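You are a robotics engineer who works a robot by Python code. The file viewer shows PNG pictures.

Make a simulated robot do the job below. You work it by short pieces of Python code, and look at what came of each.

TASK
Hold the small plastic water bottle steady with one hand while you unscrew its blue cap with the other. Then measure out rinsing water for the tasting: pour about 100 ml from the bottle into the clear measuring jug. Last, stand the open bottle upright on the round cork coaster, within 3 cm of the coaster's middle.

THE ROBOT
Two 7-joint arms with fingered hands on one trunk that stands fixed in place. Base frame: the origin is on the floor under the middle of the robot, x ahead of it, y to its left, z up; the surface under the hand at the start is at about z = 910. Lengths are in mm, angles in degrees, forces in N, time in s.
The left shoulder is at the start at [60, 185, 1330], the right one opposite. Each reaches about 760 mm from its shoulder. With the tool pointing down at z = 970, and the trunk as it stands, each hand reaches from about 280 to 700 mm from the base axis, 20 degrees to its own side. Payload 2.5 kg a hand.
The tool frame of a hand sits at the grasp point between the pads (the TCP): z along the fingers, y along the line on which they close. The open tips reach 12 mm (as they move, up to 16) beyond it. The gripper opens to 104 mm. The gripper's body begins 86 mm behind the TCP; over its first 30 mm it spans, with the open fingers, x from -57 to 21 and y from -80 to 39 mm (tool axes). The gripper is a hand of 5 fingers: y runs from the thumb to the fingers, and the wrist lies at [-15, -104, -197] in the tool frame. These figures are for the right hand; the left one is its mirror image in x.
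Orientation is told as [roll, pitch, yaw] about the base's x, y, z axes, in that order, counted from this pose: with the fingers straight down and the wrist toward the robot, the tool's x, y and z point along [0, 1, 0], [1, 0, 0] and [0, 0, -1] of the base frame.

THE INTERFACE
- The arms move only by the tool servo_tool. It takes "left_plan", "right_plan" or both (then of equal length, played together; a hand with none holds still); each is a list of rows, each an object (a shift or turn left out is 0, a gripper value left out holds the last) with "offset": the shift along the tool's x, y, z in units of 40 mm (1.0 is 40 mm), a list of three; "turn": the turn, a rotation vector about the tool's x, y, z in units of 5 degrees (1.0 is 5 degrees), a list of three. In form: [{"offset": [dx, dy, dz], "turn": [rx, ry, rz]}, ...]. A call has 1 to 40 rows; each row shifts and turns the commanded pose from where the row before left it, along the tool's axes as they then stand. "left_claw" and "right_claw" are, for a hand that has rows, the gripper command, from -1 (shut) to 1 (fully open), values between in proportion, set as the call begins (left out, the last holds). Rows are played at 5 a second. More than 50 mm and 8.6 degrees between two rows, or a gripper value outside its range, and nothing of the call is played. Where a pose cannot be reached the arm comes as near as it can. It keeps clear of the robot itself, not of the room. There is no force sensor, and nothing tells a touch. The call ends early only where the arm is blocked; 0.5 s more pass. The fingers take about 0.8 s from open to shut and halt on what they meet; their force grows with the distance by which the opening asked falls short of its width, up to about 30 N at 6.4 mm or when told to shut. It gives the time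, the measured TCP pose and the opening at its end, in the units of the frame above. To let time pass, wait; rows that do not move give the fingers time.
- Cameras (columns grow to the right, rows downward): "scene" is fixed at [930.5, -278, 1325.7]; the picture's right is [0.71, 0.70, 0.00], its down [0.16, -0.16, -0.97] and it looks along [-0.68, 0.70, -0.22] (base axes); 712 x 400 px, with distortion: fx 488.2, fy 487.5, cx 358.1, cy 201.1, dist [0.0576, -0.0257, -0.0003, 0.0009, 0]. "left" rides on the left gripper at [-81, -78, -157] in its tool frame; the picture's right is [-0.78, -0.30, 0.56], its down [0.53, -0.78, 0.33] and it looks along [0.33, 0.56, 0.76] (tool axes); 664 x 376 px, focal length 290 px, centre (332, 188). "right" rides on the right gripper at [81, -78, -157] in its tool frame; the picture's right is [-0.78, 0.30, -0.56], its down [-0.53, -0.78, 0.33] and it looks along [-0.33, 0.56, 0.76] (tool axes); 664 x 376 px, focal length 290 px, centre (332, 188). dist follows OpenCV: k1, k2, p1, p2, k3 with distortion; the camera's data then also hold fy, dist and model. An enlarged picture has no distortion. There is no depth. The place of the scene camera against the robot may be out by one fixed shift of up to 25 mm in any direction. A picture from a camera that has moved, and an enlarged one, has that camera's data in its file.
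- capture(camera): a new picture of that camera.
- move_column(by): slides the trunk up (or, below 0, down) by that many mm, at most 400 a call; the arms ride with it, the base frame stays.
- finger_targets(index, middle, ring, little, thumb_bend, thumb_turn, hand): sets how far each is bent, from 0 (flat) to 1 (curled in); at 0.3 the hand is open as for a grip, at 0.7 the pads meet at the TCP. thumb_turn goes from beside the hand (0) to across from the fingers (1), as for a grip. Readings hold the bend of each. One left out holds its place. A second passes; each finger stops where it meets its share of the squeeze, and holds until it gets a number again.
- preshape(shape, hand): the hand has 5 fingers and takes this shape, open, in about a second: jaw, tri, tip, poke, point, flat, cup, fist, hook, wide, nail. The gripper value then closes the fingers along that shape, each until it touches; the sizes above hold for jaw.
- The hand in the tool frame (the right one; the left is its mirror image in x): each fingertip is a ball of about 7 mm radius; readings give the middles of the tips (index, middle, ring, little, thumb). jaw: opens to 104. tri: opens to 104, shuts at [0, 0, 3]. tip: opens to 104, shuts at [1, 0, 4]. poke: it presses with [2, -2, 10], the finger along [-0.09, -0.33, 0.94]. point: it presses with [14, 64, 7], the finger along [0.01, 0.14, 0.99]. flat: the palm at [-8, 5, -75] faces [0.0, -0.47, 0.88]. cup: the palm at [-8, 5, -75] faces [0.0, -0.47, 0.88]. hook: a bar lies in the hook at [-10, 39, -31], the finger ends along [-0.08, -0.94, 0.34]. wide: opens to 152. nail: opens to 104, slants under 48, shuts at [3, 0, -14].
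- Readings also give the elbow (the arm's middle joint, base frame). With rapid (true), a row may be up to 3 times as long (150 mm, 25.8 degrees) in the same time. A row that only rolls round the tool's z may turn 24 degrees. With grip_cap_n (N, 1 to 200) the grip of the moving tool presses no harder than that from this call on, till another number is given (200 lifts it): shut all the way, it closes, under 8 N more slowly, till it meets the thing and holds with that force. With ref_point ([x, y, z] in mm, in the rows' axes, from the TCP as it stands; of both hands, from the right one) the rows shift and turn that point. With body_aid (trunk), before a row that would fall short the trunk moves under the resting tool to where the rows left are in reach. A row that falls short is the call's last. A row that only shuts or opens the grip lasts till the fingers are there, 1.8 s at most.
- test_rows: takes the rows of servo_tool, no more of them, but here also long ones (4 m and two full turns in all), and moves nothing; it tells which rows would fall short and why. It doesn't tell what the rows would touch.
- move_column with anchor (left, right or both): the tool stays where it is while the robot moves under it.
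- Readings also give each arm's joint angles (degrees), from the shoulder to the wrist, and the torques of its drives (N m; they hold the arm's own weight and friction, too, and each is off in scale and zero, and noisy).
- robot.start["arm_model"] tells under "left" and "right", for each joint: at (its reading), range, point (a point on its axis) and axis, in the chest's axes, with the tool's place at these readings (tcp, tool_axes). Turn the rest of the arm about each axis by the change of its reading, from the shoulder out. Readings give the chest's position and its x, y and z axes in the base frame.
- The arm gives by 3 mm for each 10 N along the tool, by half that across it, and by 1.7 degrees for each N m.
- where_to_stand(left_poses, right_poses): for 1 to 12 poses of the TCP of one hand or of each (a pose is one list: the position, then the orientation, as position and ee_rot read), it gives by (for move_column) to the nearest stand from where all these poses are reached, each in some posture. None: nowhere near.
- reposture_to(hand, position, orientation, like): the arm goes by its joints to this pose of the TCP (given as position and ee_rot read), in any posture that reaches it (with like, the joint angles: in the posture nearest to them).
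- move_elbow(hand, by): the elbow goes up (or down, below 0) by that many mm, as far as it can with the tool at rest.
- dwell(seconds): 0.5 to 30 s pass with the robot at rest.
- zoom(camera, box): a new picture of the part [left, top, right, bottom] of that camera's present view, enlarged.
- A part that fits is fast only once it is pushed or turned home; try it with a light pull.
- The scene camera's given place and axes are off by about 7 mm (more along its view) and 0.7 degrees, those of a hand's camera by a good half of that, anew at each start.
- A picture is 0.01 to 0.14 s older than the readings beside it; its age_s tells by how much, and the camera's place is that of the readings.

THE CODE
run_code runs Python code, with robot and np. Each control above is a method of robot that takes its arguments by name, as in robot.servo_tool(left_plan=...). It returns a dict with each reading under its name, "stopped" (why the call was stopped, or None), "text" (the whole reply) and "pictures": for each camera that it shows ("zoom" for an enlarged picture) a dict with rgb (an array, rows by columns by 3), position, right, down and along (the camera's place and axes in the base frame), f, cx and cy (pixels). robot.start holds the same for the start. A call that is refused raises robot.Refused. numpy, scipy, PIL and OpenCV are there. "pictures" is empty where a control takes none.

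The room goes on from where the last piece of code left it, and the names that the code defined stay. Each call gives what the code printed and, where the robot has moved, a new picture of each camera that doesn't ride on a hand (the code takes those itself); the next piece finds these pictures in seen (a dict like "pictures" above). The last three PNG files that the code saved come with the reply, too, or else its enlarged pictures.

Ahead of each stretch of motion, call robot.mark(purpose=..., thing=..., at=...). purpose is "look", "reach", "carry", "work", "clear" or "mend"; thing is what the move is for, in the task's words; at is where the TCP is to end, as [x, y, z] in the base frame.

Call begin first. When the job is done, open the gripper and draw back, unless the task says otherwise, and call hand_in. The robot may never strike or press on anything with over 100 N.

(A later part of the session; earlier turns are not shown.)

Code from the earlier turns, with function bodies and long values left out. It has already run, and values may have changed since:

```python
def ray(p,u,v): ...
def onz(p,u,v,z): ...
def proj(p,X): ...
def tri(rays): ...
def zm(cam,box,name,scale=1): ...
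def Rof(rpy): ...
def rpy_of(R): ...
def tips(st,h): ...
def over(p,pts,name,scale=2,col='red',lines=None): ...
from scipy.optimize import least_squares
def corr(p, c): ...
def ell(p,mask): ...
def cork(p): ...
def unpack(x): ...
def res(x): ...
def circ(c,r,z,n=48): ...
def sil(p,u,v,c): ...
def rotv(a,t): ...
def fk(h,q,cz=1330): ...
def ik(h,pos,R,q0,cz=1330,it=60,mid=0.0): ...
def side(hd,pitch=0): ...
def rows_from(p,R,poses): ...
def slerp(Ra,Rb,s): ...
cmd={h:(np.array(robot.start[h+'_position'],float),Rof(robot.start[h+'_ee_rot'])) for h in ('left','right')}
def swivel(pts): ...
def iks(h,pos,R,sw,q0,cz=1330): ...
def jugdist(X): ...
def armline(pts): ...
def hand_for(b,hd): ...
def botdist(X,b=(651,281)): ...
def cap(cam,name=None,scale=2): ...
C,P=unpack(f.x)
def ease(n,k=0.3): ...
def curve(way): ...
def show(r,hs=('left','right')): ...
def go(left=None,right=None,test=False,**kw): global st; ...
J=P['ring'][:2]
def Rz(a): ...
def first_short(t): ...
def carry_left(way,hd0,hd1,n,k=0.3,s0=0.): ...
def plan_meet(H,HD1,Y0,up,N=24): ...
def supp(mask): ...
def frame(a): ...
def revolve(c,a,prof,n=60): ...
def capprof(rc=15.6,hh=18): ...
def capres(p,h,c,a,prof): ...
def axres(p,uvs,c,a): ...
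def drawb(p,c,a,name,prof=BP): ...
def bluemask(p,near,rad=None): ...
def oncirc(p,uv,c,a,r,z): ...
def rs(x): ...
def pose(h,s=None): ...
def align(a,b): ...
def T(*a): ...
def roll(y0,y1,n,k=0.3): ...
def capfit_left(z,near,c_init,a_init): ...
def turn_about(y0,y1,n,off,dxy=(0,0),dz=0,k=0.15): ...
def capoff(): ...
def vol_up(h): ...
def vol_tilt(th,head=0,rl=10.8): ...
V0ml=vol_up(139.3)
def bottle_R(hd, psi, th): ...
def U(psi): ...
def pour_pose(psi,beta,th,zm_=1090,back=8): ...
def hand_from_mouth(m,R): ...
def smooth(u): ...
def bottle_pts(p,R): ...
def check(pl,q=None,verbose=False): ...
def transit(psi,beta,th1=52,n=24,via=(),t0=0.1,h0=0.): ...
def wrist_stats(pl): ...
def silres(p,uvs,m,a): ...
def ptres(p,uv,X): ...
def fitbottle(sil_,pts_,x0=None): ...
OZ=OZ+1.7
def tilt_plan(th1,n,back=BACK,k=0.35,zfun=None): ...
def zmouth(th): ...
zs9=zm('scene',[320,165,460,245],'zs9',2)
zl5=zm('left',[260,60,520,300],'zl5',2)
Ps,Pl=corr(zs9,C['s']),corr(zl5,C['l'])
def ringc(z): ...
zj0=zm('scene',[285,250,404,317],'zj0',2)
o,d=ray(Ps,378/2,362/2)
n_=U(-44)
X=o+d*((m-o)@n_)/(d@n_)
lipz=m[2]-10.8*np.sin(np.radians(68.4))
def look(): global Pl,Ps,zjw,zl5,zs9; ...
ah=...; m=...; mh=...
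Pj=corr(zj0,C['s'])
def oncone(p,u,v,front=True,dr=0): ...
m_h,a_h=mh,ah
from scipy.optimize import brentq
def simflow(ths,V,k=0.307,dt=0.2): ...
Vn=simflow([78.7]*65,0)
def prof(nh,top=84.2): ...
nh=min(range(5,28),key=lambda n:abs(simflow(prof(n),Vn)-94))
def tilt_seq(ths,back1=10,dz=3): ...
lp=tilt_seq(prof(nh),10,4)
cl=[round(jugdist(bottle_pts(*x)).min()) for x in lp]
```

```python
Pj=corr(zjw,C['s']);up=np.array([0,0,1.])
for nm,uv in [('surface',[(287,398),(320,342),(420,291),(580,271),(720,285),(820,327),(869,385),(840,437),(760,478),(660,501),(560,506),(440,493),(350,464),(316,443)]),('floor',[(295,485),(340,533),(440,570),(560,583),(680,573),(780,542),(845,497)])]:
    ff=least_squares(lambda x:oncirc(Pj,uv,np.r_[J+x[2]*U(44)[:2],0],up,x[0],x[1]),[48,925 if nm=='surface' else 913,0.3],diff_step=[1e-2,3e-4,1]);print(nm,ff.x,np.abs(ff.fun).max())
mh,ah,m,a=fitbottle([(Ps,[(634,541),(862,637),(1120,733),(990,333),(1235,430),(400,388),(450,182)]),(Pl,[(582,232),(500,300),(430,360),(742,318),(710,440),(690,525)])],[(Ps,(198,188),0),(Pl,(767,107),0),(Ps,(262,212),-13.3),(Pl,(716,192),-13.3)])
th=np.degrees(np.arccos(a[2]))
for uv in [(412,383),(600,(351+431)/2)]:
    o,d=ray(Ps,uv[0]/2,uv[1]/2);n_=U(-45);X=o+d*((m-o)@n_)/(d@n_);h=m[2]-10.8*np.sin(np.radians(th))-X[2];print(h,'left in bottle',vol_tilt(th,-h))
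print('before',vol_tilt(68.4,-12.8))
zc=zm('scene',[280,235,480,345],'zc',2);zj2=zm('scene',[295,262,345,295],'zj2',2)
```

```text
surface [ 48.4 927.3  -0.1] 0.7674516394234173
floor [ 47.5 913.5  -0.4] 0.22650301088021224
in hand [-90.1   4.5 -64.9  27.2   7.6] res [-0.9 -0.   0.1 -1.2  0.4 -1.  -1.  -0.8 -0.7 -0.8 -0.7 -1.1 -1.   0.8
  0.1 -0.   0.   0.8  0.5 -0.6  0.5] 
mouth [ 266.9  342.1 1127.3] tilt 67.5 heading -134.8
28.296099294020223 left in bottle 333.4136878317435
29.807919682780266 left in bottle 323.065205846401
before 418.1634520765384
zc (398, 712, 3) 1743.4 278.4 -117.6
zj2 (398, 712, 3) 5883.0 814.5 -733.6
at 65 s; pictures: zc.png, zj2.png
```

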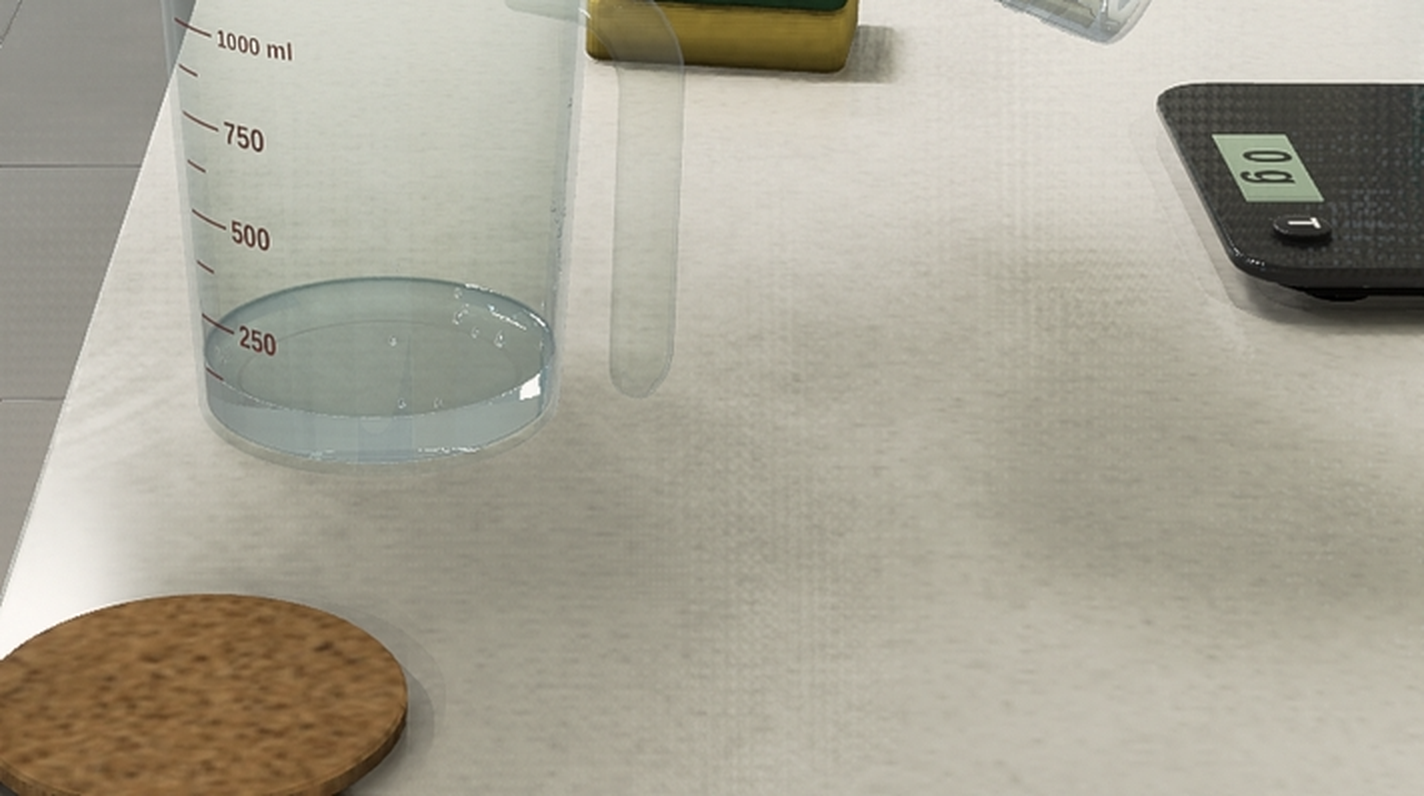

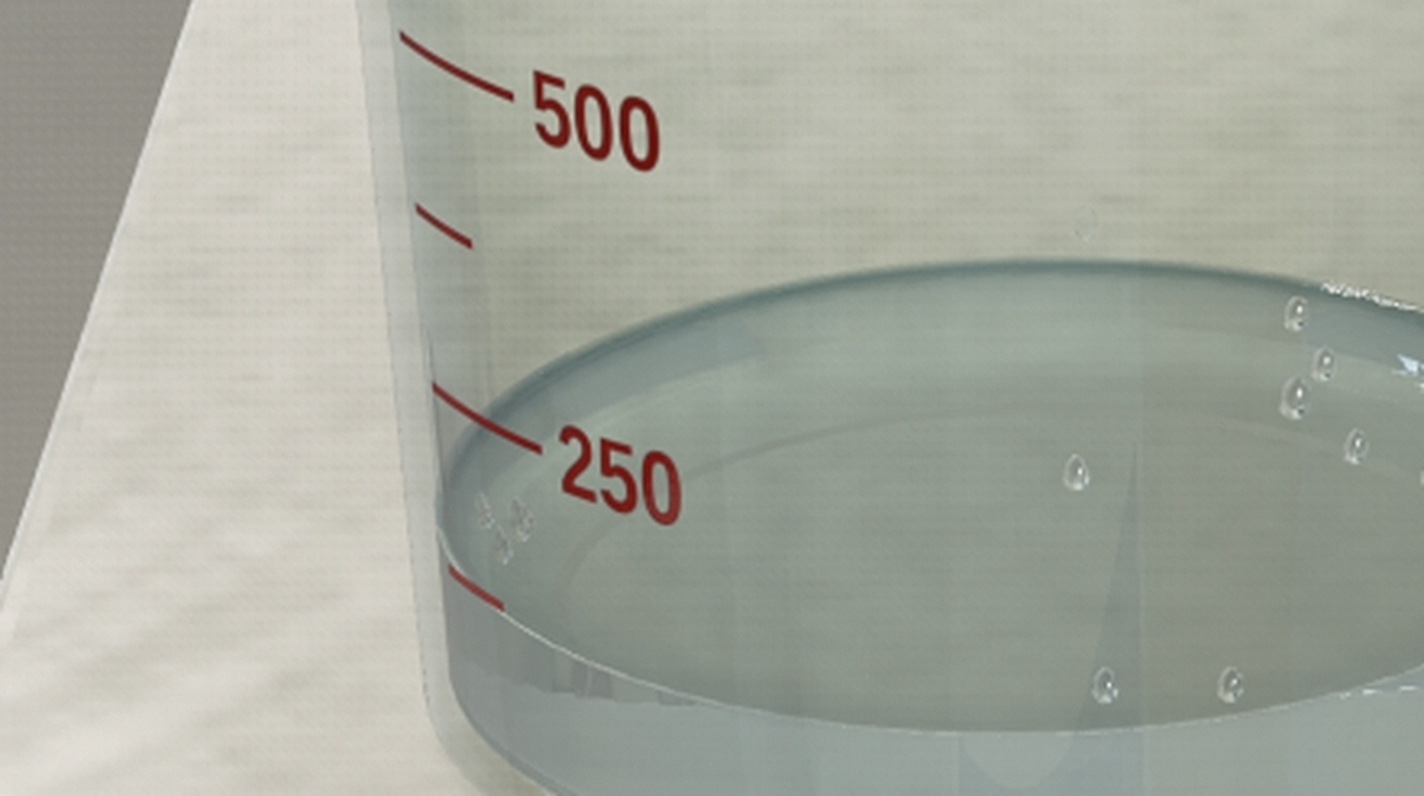

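```python
m_h,a_h=mh,ah
# coaster from its outline in the scene and left pictures
CO=P['coaster'].copy();print(CO)
zcl=robot.zoom(camera='scene',box=[262,305,352,360])['pictures']['zoom'];pc_=corr(zcl,C['s']);cc=ell(zcl,cork(zcl));cc=cc[cc[:,1]<np.median(cc[:,1])]
for zc_ in (914,916):
    Q=np.array([onz(pc_,u,v,zc_) for u,v in cc[::4]]);print(zc_,least_squares(lambda x:np.hypot(*(Q[:,:2]-x[:2]).T)-x[2],[*CO[:2],49]).x)
HL=214.
def to_coaster(hd1,n=26,hover=22,via=((335,368,1195),(432,305,1218),(425,205,1195))):
    p0,R0=cmd['left'];m0=p0+R0@m_h;a=R0@a_h;th0=np.degrees(np.arccos(a[2]));psi=np.degrees(np.arctan2(a[1],a[0]))
    Ru=align(a,up)@R0;cv=curve([m0,*via,[CO[0],CO[1],915+HL+hover]]);hd0=np.degrees(np.arctan2(Ru[1,2],Ru[0,2]));out=[]
    for s in ease(n):
        d=(hd1-hd0)*smooth((s-0.05)/0.95);th=th0*(1-smooth(s/0.62)*0.75-0.25*min(1,s/0.62))
        out.append(hand_from_mouth(cv(s),Rz(d)@rotv([-np.sin(np.radians(psi)),np.cos(np.radians(psi)),0],np.radians(th))@Ru))
    return out
HB=np.array([[x,y,z] for x in (-21,57) for y,z in ((39,-86),(-80,-86),(20,-116),(-80,-116))]+[[x,y,z] for x in (-15,45) for y,z in ((74,0),(62,-40),(-68,0))],float)
for hd1 in (-30,-15,-5,5,15):
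    lp=to_coaster(hd1);end=(lp[-1][0]-[0,0,22],lp[-1][1])
    t=robot.test_rows(left_plan=rows_from(*cmd['left'],lp+[end]))['text'];rw=rows_from(*cmd['left'],lp)
    print(hd1,first_short(t),*check(lp+[end]),'hand box',round(jugdist(end[0]+HB@end[1].T).min()),end[0],round(max(np.linalg.norm(x['turn'])*5 for x in rw),1),round(max(np.linalg.norm(x['offset'])*40 for x in rw)))
check(to_coaster(-5),verbose=True)
```

```text
[356.2 184.8 914.1]
914 [356.8 185.6  49.5]
916 [359.7 183.3  49.3]
-30 (None, '') [19. 27. 99. 91. 11. -0.] [  4.  62. -70. 128. 126.  75.  -6.] hand box 3 [ 375.5  183.9 1019.6] 8.1 25
-15 (None, '') [ 19.  33. 107.  86.  11.  -0.] [  8.  51. -73. 127. 129.  94. -11.] hand box 19 [ 375.1  188.9 1019.6] 8.6 26
-5 (None, '') [ 19.  40. 109.  78.   6.  -0.] [ 11.  43. -74. 124. 130. 106. -13.] hand box 27 [ 374.1  192.1 1019.6] 9.0 26
5 (None, '') [ 19.  41. 112.  72.   2.  -0.] [  4.  33. -64. 120. 125. 110. -19.] hand box 31 [ 372.6  195.1 1019.6] 9.5 26
15 (None, '') [ 19.  42. 113.  69.   2.  -0.] [ -1.  21. -53. 114. 116. 111. -24.] hand box 33 [ 370.5  197.8 1019.6] 10.0 26
[ 352.  400. 1083.] [ 13. 103. -76.  92.  53.  65.  24.] [  55.  453. 1371.] [ 19.  47. 173. 173.  44.  -0.]
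[ 355.  403. 1087.] [ 14. 103. -75.  91.  52.  65.  26.] [  55.  452. 1372.] [ 25.  51. 177. 177.  44.  -0.]
[ 360.  408. 1094.] [ 14. 103. -73.  90.  51.  64.  30.] [  55.  452. 1374.] [ 35.  56. 183. 183.  44.  -0.]
[ 367.  412. 1101.] [ 14. 104. -71.  89.  49.  63.  35.] [  56.  452. 1375.] [ 46.  62. 190. 190.  43.  -0.]
[ 375.  416. 1107.] [ 13. 104. -68.  88.  47.  61.  41.] [  57.  452. 1376.] [ 58.  66. 196. 196.  43.  -0.]
[ 382.  418. 1112.] [ 13. 104. -66.  87.  47.  59.  48.] [  57.  452. 1378.] [ 68.  69. 200. 200.  43.  -0.]
[ 388.  417. 1113.] [ 12. 104. -64.  88.  47.  56.  55.] [  58.  451. 1379.] [ 75.  67. 199. 199.  43.  -0.]
[ 394.  414. 1112.] [ 12. 104. -63.  90.  49.  52.  60.] [  59.  451. 1380.] [ 76.  62. 193. 193.  43.  -0.]
[ 402.  405. 1110.] [ 12. 104. -62.  93.  53.  46.  64.] [  59.  451. 1379.] [ 76.  57. 180. 180.  43.  -0.]
[ 415.  390. 1108.] [ 13. 103. -62.  98.  59.  40.  66.] [  59.  452. 1377.] [ 65.  50. 163. 163.  44.  -0.]
[ 428.  369. 1108.] [ 16. 102. -62. 103.  70.  32.  62.] [  58.  453. 1371.] [ 55.  43. 144. 144.  41.  -0.]
[ 441.  347. 1108.] [ 20. 100. -64. 109.  90.  27.  49.] [  58.  454. 1360.] [ 43.  50. 128. 128.  35.  -0.]
[ 449.  324. 1109.] [ 22.  97. -64. 116. 114.  29.  29.] [  62.  455. 1349.] [ 39.  67. 120. 120.  28.  -0.]
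[ 451.  304. 1108.] [ 21.  94. -63. 122. 133.  36.  15.] [  67.  456. 1336.] [ 37.  79. 117. 117.  22.  -0.]
[ 451.  281. 1107.] [ 20.  89. -62. 128. 144.  47.   4.] [  76.  455. 1313.] [ 43.  72. 112. 112.  16.  -0.]
[ 450.  258. 1103.] [ 20.  81. -62. 132. 150.  60.  -5.] [  89.  449. 1278.] [ 55.  57. 109. 109.  12.  -0.]
[ 448.  237. 1098.] [ 21.  72. -62. 133. 151.  73. -13.] [ 105.  436. 1238.] [ 69.  50. 116. 115.  11.  -0.]
[ 446.  219. 1092.] [ 21.  62. -64. 133. 150.  84. -18.] [ 119.  415. 1200.] [ 83.  50. 131. 112.  11.  -0.]
[ 444.  209. 1085.] [ 21.  55. -65. 132. 147.  92. -20.] [ 129.  395. 1174.] [ 91.  54. 147.  99.  12.  -0.]
[ 436.  203. 1078.] [ 20.  50. -66. 130. 144.  97. -21.] [ 132.  380. 1157.] [ 93.  52. 159.  87.  14.  -0.]
[ 423.  198. 1069.] [ 19.  47. -67. 129. 141. 102. -20.] [ 130.  369. 1144.] [ 92.  49. 168.  80.  13.  -0.]
[ 408.  195. 1061.] [ 17.  45. -69. 129. 137. 105. -20.] [ 125.  362. 1136.] [ 90.  50. 176.  78.  10.  -0.]
[ 394.  193. 1053.] [ 15.  44. -71. 129. 134. 107. -18.] [ 119.  359. 1131.] [ 89.  46. 181.  78.   8.  -0.]
[ 383.  192. 1047.] [ 13.  44. -72. 129. 132. 108. -17.] [ 113.  358. 1129.] [ 88.  44. 184.  80.   7.  -0.]
[ 376.  192. 1043.] [ 12.  44. -73. 129. 131. 108. -16.] [ 109.  358. 1128.] [ 85.  41. 185.  81.   7.  -0.]
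[ 374.  192. 1042.] [ 12.  44. -73. 129. 131. 109. -16.] [ 108.  358. 1128.] [ 83.  40. 186.  82.   6.  -0.]
at 65 s; pictures: scene, 199_zoom.png
```

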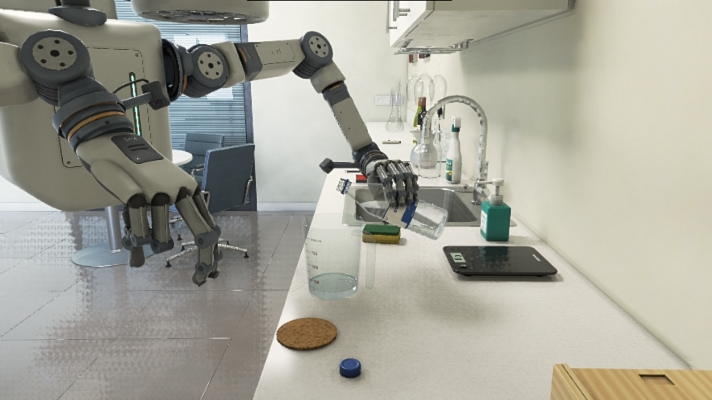

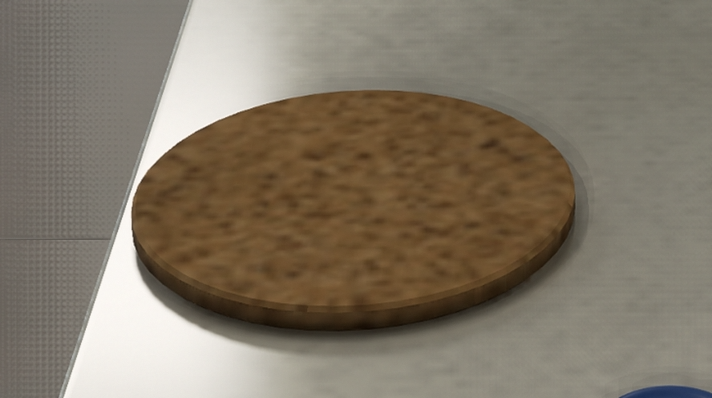

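```python
CO=np.array([358,184.5,915.5])
lp=to_coaster(-12,n=30,via=((335,368,1198),(438,305,1222),(428,205,1197)));rw=rows_from(*cmd['left'],lp)
print(check(lp),max(np.linalg.norm(x['turn'])*5 for x in rw))
robot.mark(purpose='carry',thing='open water bottle onto the cork coaster',at=[float(x) for x in lp[-1][0]-[0,0,22]])
if 'every row' in go(left=lp,test=True): r=go(left=lp)
zs9=zm('scene',[230,175,390,355],'zs9',2);zl5=zm('left',[260,60,520,300],'zl5',2);Ps,Pl=corr(zs9,C['s']),corr(zl5,C['l']);print(ringc(zl5))
zsb=zm('scene',[255,295,362,355],'zsb',2)
```

```text
(array([ 18.,  36., 110.,  83.,  11.,  -0.]), array([  9.,  49., -71., 131., 130., 100., -16.])) 7.58639380528714
every row is in reach
left fingertips at the last pose, as now bent (base frame): [[390.0, 215.0, 1048.0], [384.0, 221.0, 1033.0], [374.0, 226.0, 1021.0], [356.0, 226.0, 1012.0], [373.0, 158.0, 1039.0]]
left err [0.5 0.2 0.6] [-0.1  0.  -0.1]
["left joints allow a turn about the tool's z of: [180.0, -70.0]"]
t 71.2 stopped None chest [1.7, 0.6, 1328.3]
left [377.2, 189.8, 1042.2] [-62.8, -7.5, 74.0] w 40.5 q [11.5, 50.0, -74.0, 130.9, 131.4, 100.7, -14.4] elbow [101.9, 378.5, 1146.1] 
   bend [0.53, 0.52, 0.52, 0.59, 0.55, 0.98] tips [[-5.1, 28.9, 3.3], [12.1, 30.7, 3.9], [28.0, 29.9, -0.7], [43.1, 23.5, -11.9], [-3.4, -31.9, 2.7]] 
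   tq [5.03, 2.47, 2.44, 4.71, -2.55, 0.02, 0.08]
zs9 (398, 712, 3) 1082.4 462.1 57.8
zl5 (376, 664, 3) 453.8 241.1 200.5
(array([339.5, 107.4]), np.int32(1452))
zsb (398, 712, 3) 3254.3 685.4 -624.7
at 71 s; pictures: scene, zs9.png, zl5.png, zsb.png
```

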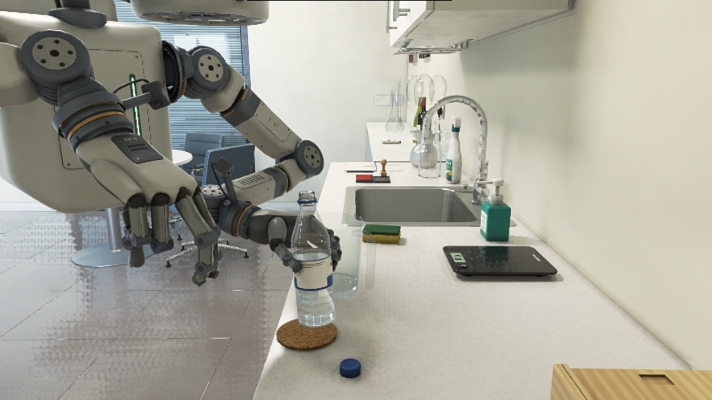

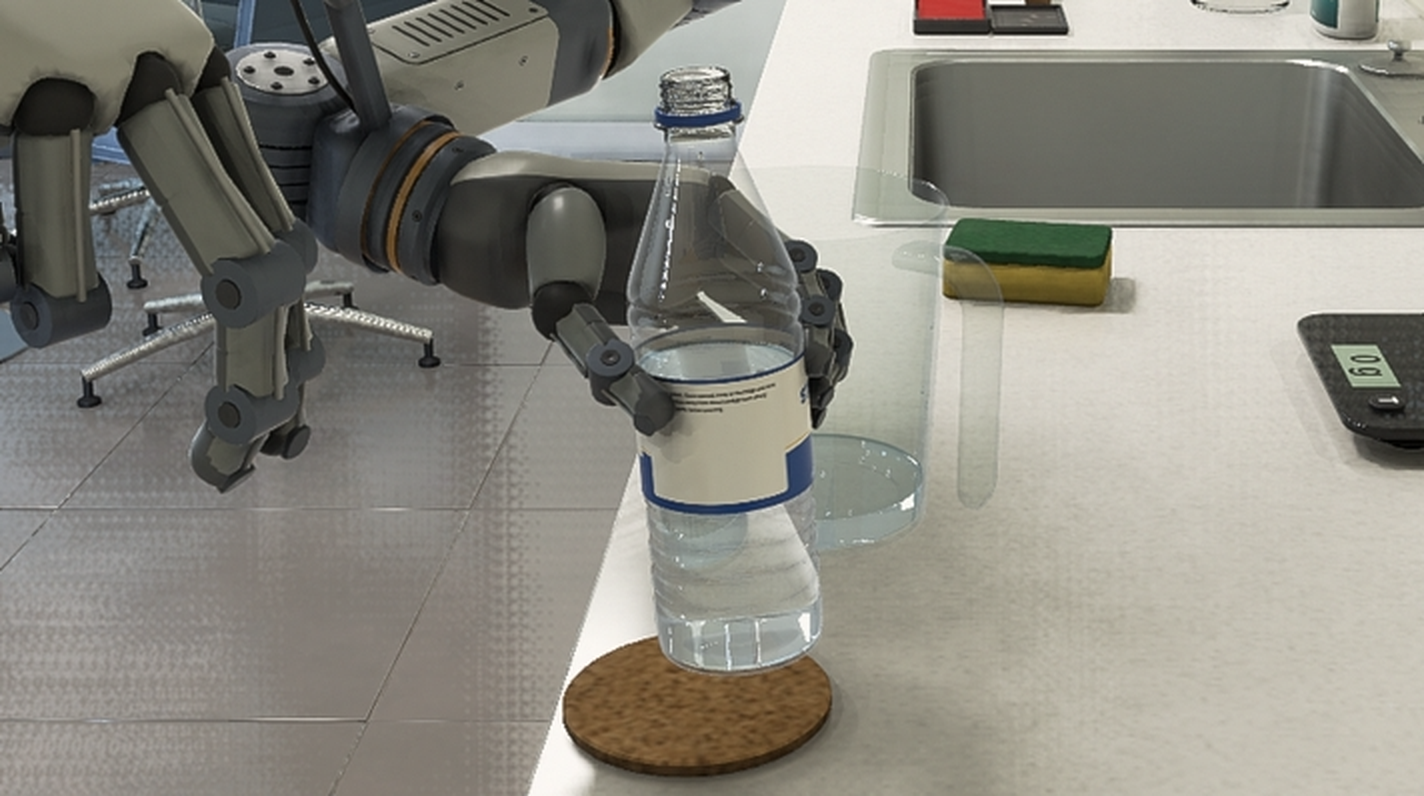

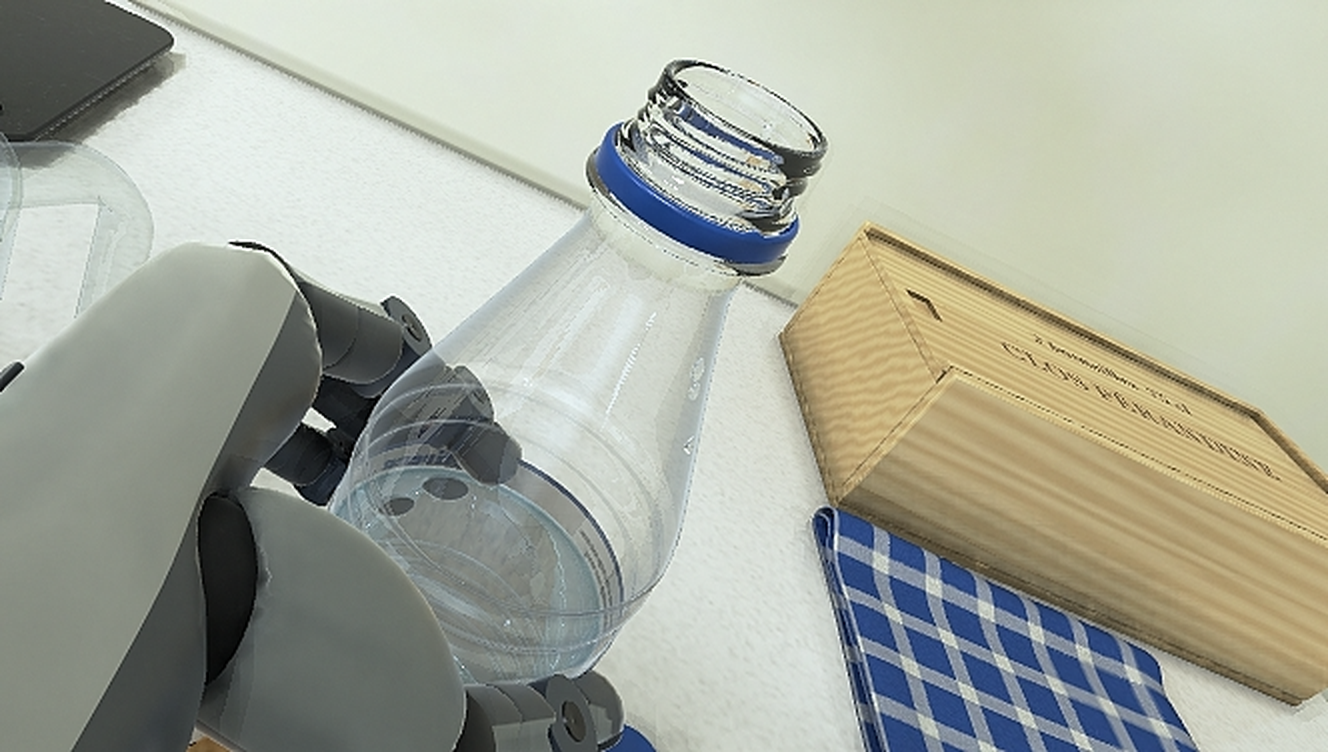

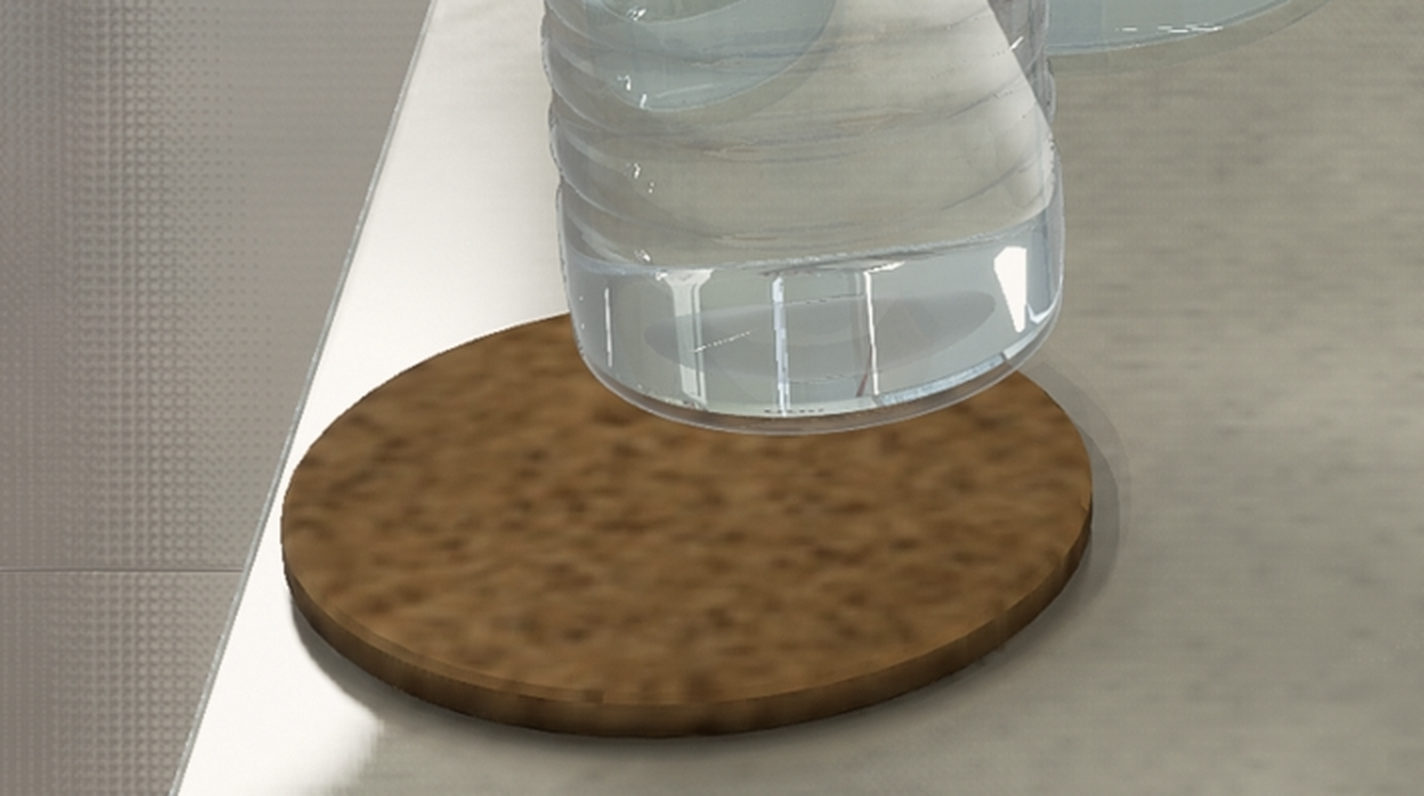

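```python
OZ=OZ-1.3
def fit2(sil_,pts_,cir_,x0):
    pL,RL=pose('left')
    def un(x):
        ah=np.array([-np.cos(np.radians(x[3])),np.radians(x[4]),-np.sin(np.radians(x[3]))]);ah/=np.linalg.norm(ah);return pL+RL@x[:3],RL@ah,ah
    def f(x):
        m,a,_=un(x)
        return np.concatenate([silres(p,u,m,a) for p,u in sil_]+[ptres(p,uv,m+z*a) for p,uv,z in pts_]+[oncirc(p,u,m,a,r,z) for p,u,r,z in cir_])
    s=least_squares(f,x0,diff_step=None,x_scale=1);m,a,ah=un(s.x)
    print('in hand',s.x,'res',s.fun,'\nmouth',m,'tilt',np.degrees(np.arccos(a[2])).round(1),'heading',np.degrees(np.arctan2(a[1],a[0])).round(1),'base',m-HL*a);return s.x[:3],ah,m,a
Pb=corr(zsb,C['s'])
mh,ah,m,a=fit2([(Ps,[(628,300),(641,470),(815,520)]),(Pb,[(562,250),(1066,230)]),(Pl,[(565,238),(500,298),(430,352),(728,320),(700,440),(680,530)])],[(Ps,(695,74),0),(Pl,(748,107),0),(Ps,(698,112),-13.3),(Pl,(703,192),-13.3)],[(Ps,[(645,374),(680,382),(720,381),(770,373),(802,356)],32.6,-100.5),(Ps,[(645,495),(680,510),(720,513),(770,505),(810,487)],32.6,-150.5),(Pl,[(520,460),(580,505),(615,560),(622,600)],32.4,-100.5)],[-89,4,-67,30,7])
BP2=[(12.3,0),(15.2,-11.3),(15.2,-15.3),(30.4,-74.6),(32.5,-100.5),(32.5,-150.5),(31,-207.6),(27,-214)]
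drawb(Ps,m,a,'a',BP2);drawb(Pl,m,a,'b',BP2);drawb(Pb,m,a,'c',BP2)
print('axis at tool x=0:',mh+ah*(-mh[0]/ah[0]))
```

```text
in hand [-90.1   7.3 -63.1  29.2   4.6] res [-1.4 -1.7 -2.4 -1.4 -1.6 -1.8 -2.7 -2.2 -0.9 -0.7 -0.2 -0.5  0.9  2.2
 -2.1 -0.4  0.7  0.8 -2.   0.9  0.2  0.2  0.5  0.2  1.8  2.1  1.7  1.5
  0.5  0.6  0.2  0.6  0.4] 
mouth [ 361.   187.2 1151.2] tilt 3.6 heading -140.1 base [371.1 195.7 937.6]
axis at tool x=0: [  0.   -0.9 -12.7]
at 71 s; pictures: a.png, b.png, c.png
```

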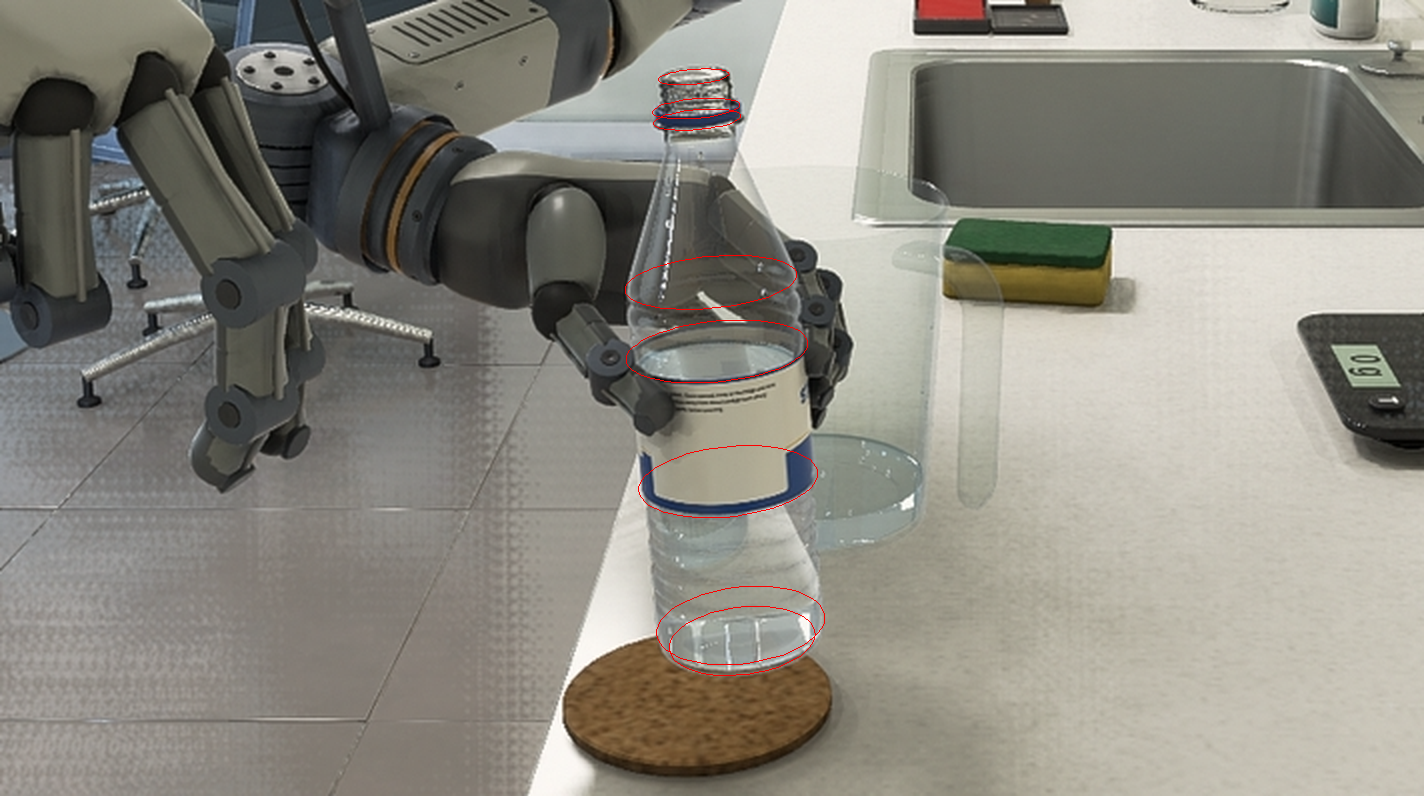

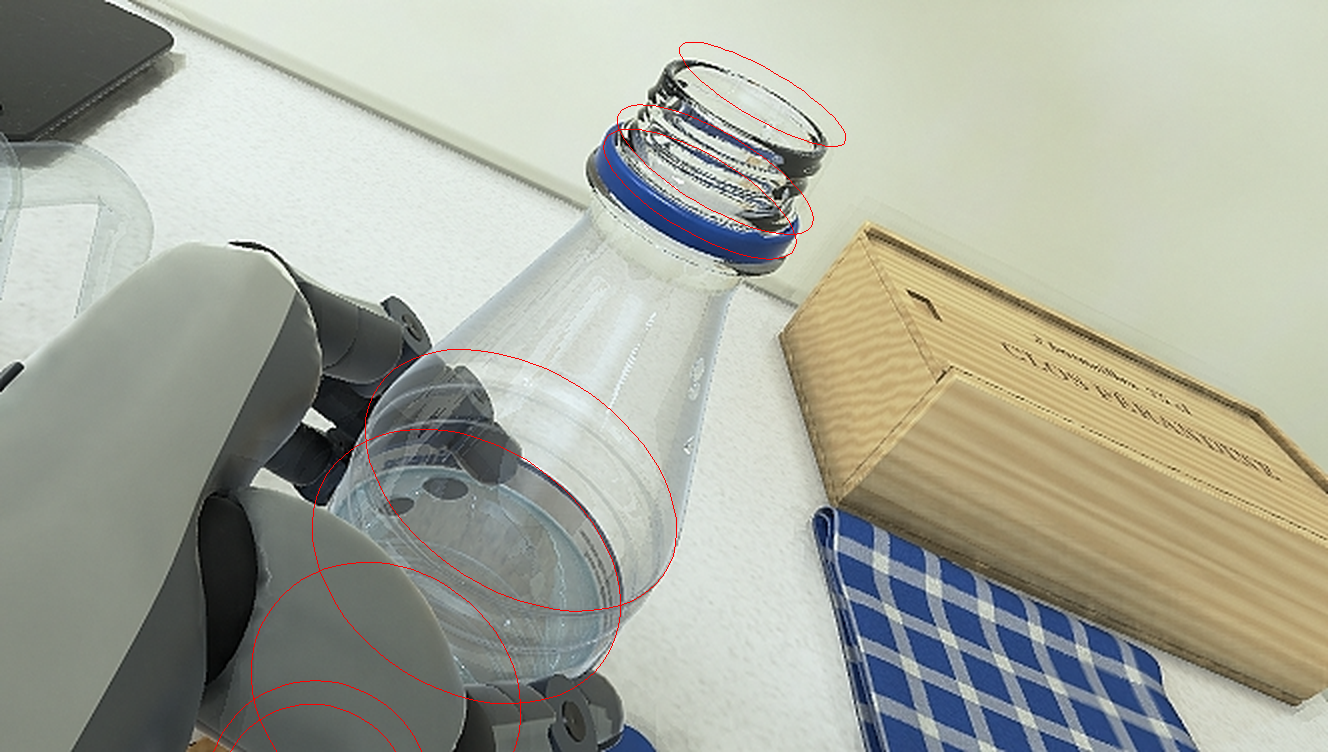

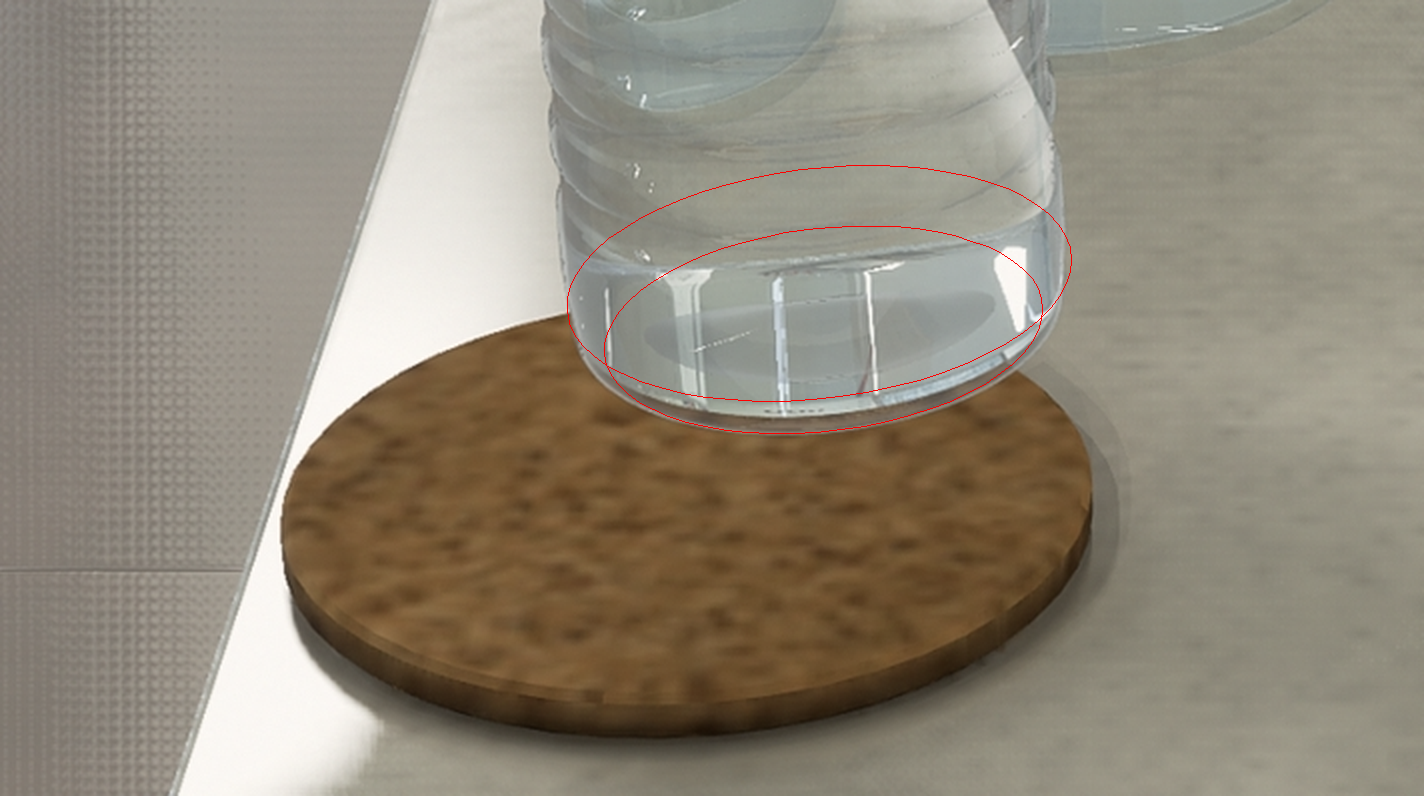

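```python
m_h,a_h=mh,ah
p0,R0=cmd['left'];b_h=m_h-HL*a_h;b0=p0+R0@b_h;pm,Rm=pose('left');db=(pm+Rm@b_h)-b0
R1=align(Rm@a_h,up)@R0;bt=CO+[0.5,0.5,-0.8]-db;lp=[]
for s in ease(8,0.4):
    u=min(1,s*1.35);R=slerp(R0,R1,u);b=np.r_[b0[:2]+(bt-b0)[:2]*u,b0[2]+(bt[2]-b0[2])*s];lp.append((b-R@b_h,R))
print(check(lp),round(jugdist(lp[-1][0]+HB@R1.T).min()),db)
if 'every row' in go(left=lp,test=True): r=go(left=lp)
zs9=zm('scene',[230,175,390,355],'zs9',2);zl5=zm('left',[260,60,520,300],'zl5',2);print(ringc(zl5))
zsb=zm('scene',[255,295,362,355],'zsb',2);pL,RL=pose('left');drawb(corr(zsb,C['s']),pL+RL@m_h,RL@a_h,'zsb',BP2)
```

```text
(array([ 79.,  36., 168.,  85.,  13.,  -0.]), array([ 10.,  48., -75., 129., 133., 100., -12.])) 26 [0.5 0.1 0.6]
every row is in reach
left fingertips at the last pose, as now bent (base frame): [[383.0, 209.0, 1023.0], [376.0, 214.0, 1009.0], [365.0, 218.0, 997.0], [347.0, 217.0, 989.0], [365.0, 151.0, 1018.0]]
left err [-0.5 -1.   0.4] [-0.   0.  -0.1]
["left joints allow a turn about the tool's z of: [180.0, -60.0]"]
t 73.3 stopped None chest [1.6, 0.5, 1328.3]
left [368.5, 182.0, 1018.8] [-60.8, -4.6, 73.8] w 40.5 q [9.7, 48.4, -74.2, 128.9, 132.8, 99.4, -12.3] elbow [98.2, 376.1, 1139.3] 
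   bend [0.53, 0.52, 0.52, 0.59, 0.55, 0.98] tips [[-5.1, 28.9, 3.3], [12.1, 30.7, 3.9], [28.0, 29.9, -0.7], [42.9, 22.8, -13.0], [-5.1, -32.5, 2.8]] 
   tq [4.9, 1.78, 1.85, 4.19, -1.97, 0.19, -0.01]
zs9 (398, 712, 3) 1082.4 462.1 57.8
zl5 (376, 664, 3) 453.8 241.1 200.5
(array([339.3, 103.3]), np.int32(1310))
zsb (398, 712, 3) 3254.3 685.4 -624.7
at 73 s; pictures: scene, zs9.png, zl5.png, zsb.png
```

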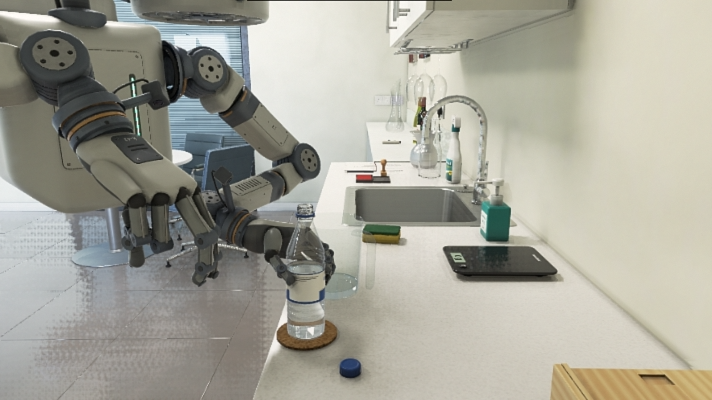

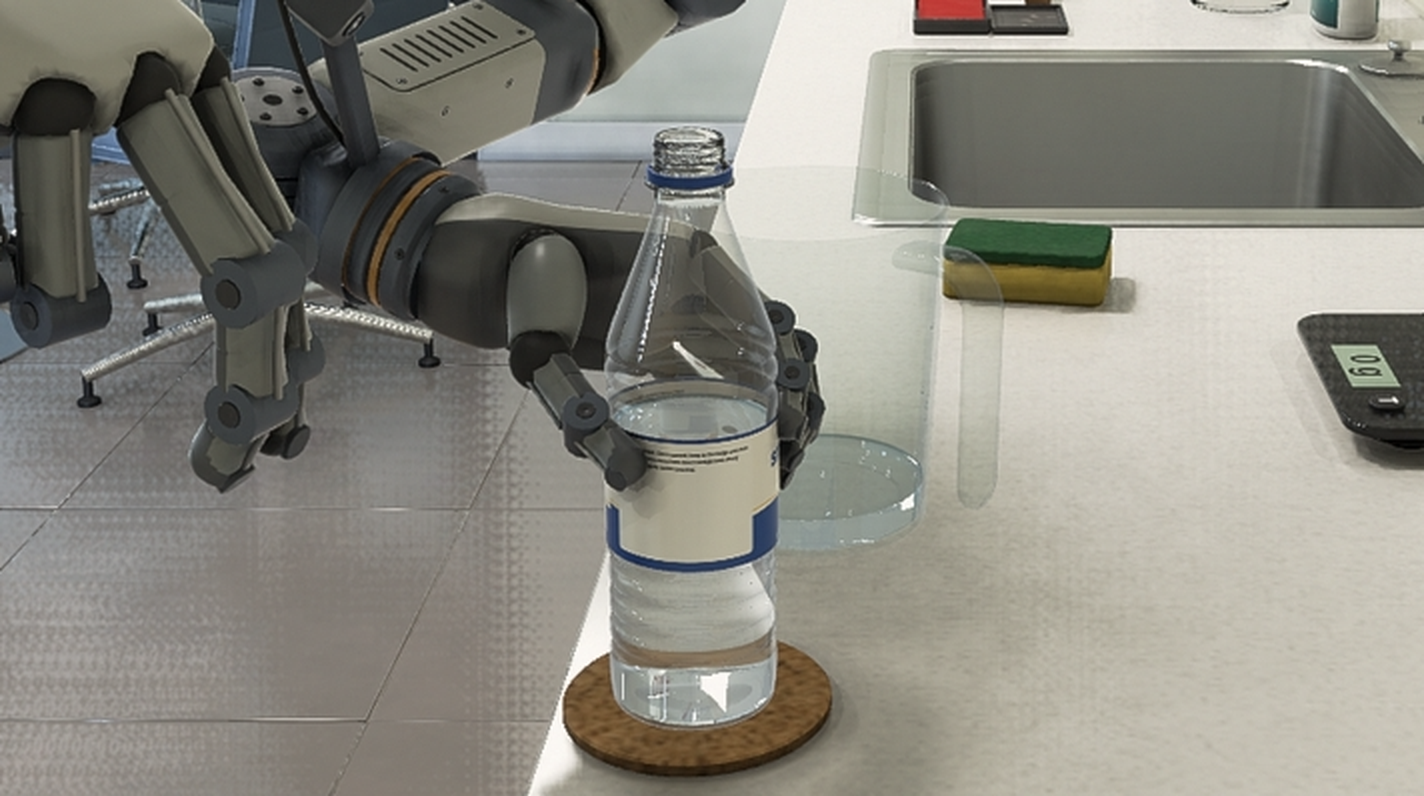

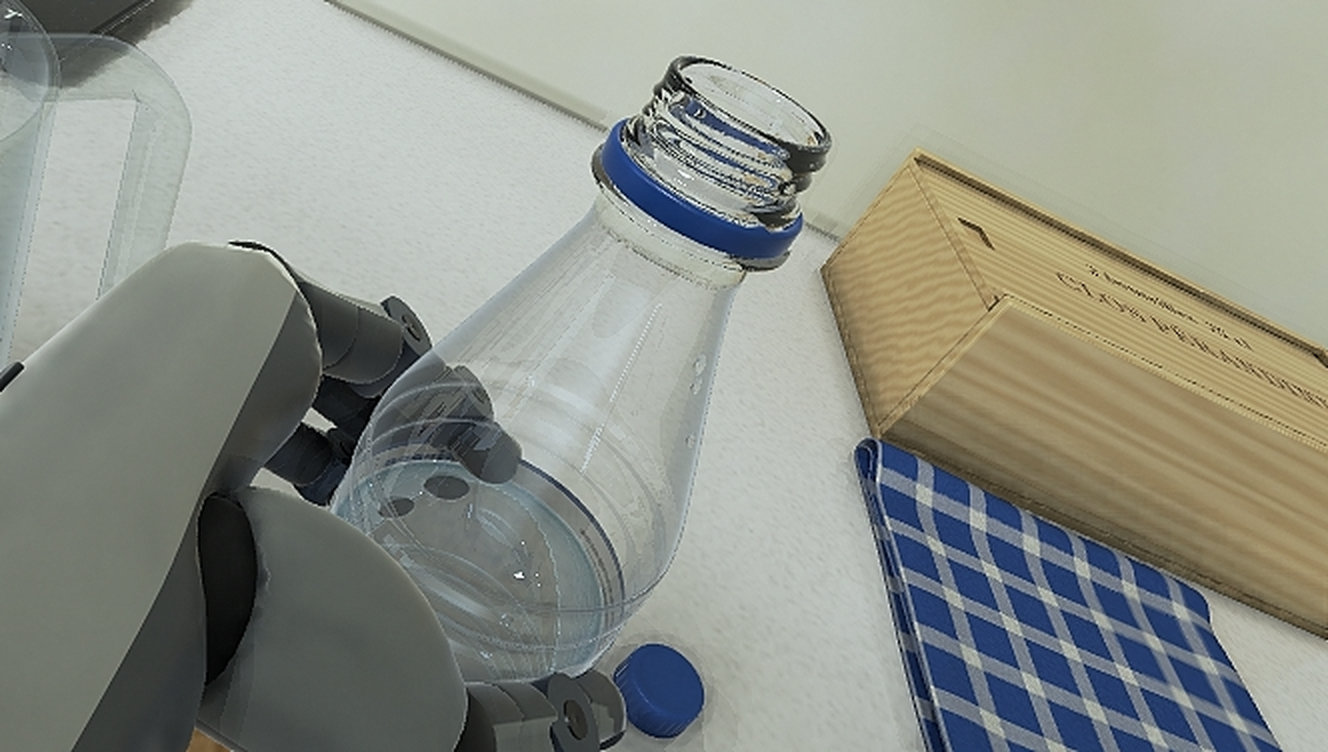

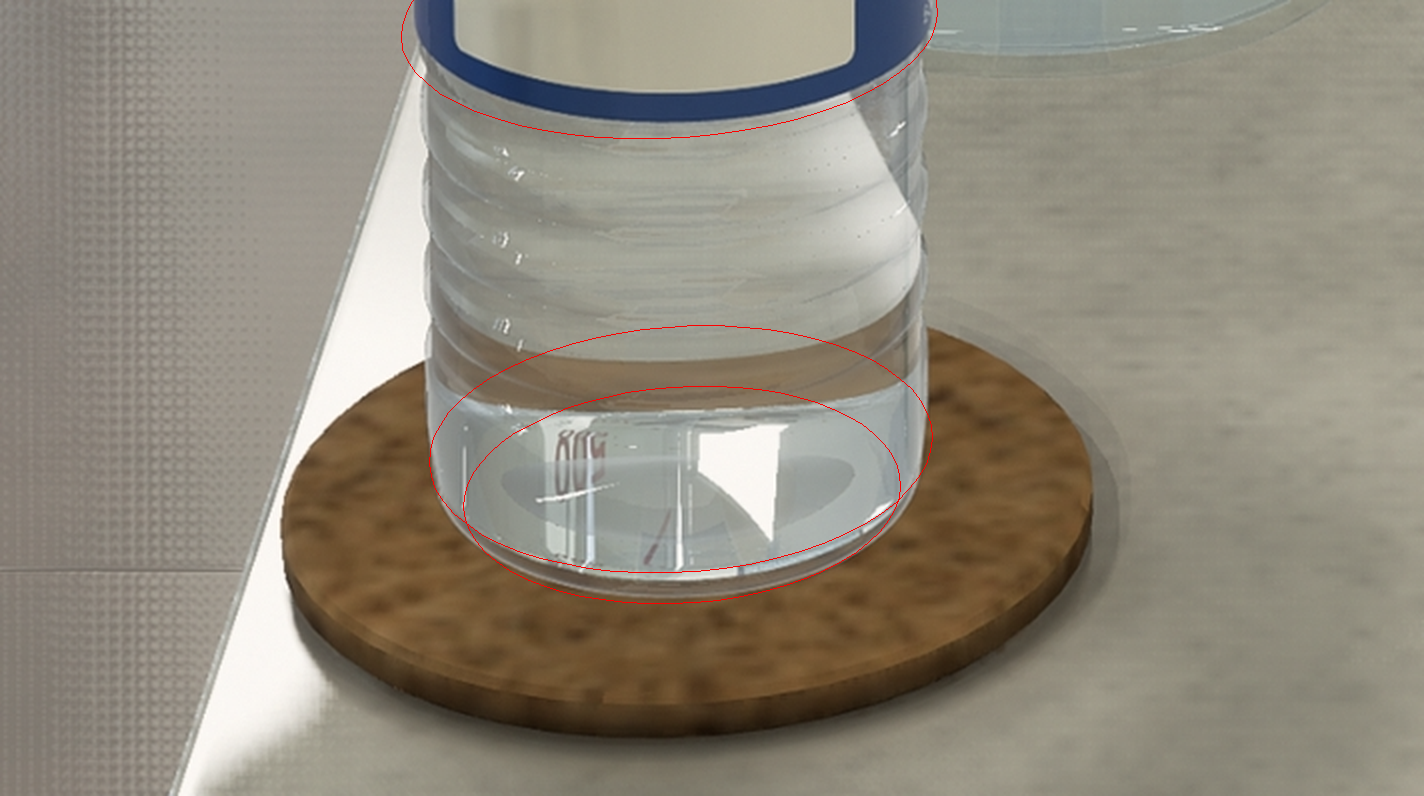

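```python
robot.mark(purpose='clear',thing='water bottle',at=[float(x) for x in cmd['left'][0]+[0,0,200]])
r=go(left=[cmd['left']],left_claw=1)
zs9=zm('scene',[230,175,390,355],'zs9',2);zl5=zm('left',[260,60,520,330],'zl5',2)
```

```text
left err [-0.5 -1.   0.4] [ 0.   0.1 -0.1]
["left joints allow a turn about the tool's z of: [180.0, -60.0]"]
t 74.7 stopped None chest [1.5, 0.5, 1328.3]
left [368.5, 182.0, 1018.8] [-60.7, -4.6, 73.8] w 101.9 q [9.8, 48.4, -74.1, 128.9, 132.9, 99.4, -12.4] elbow [98.2, 376.1, 1139.3] 
   bend [0.3, 0.3, 0.3, 0.33, 0.32, 0.97] tips [[-6.6, 59.2, 2.7], [11.8, 59.2, 4.3], [28.7, 58.5, 0.7], [42.8, 54.8, -18.7], [-0.2, -59.2, 1.4]] 
   tq [3.89, 2.26, 1.71, 4.06, -1.56, 0.08, -0.03]
zs9 (398, 712, 3) 1082.4 462.1 57.8
zl5 (376, 664, 3) 403.3 251.2 178.3
at 75 s; pictures: scene, zs9.png, zl5.png
```

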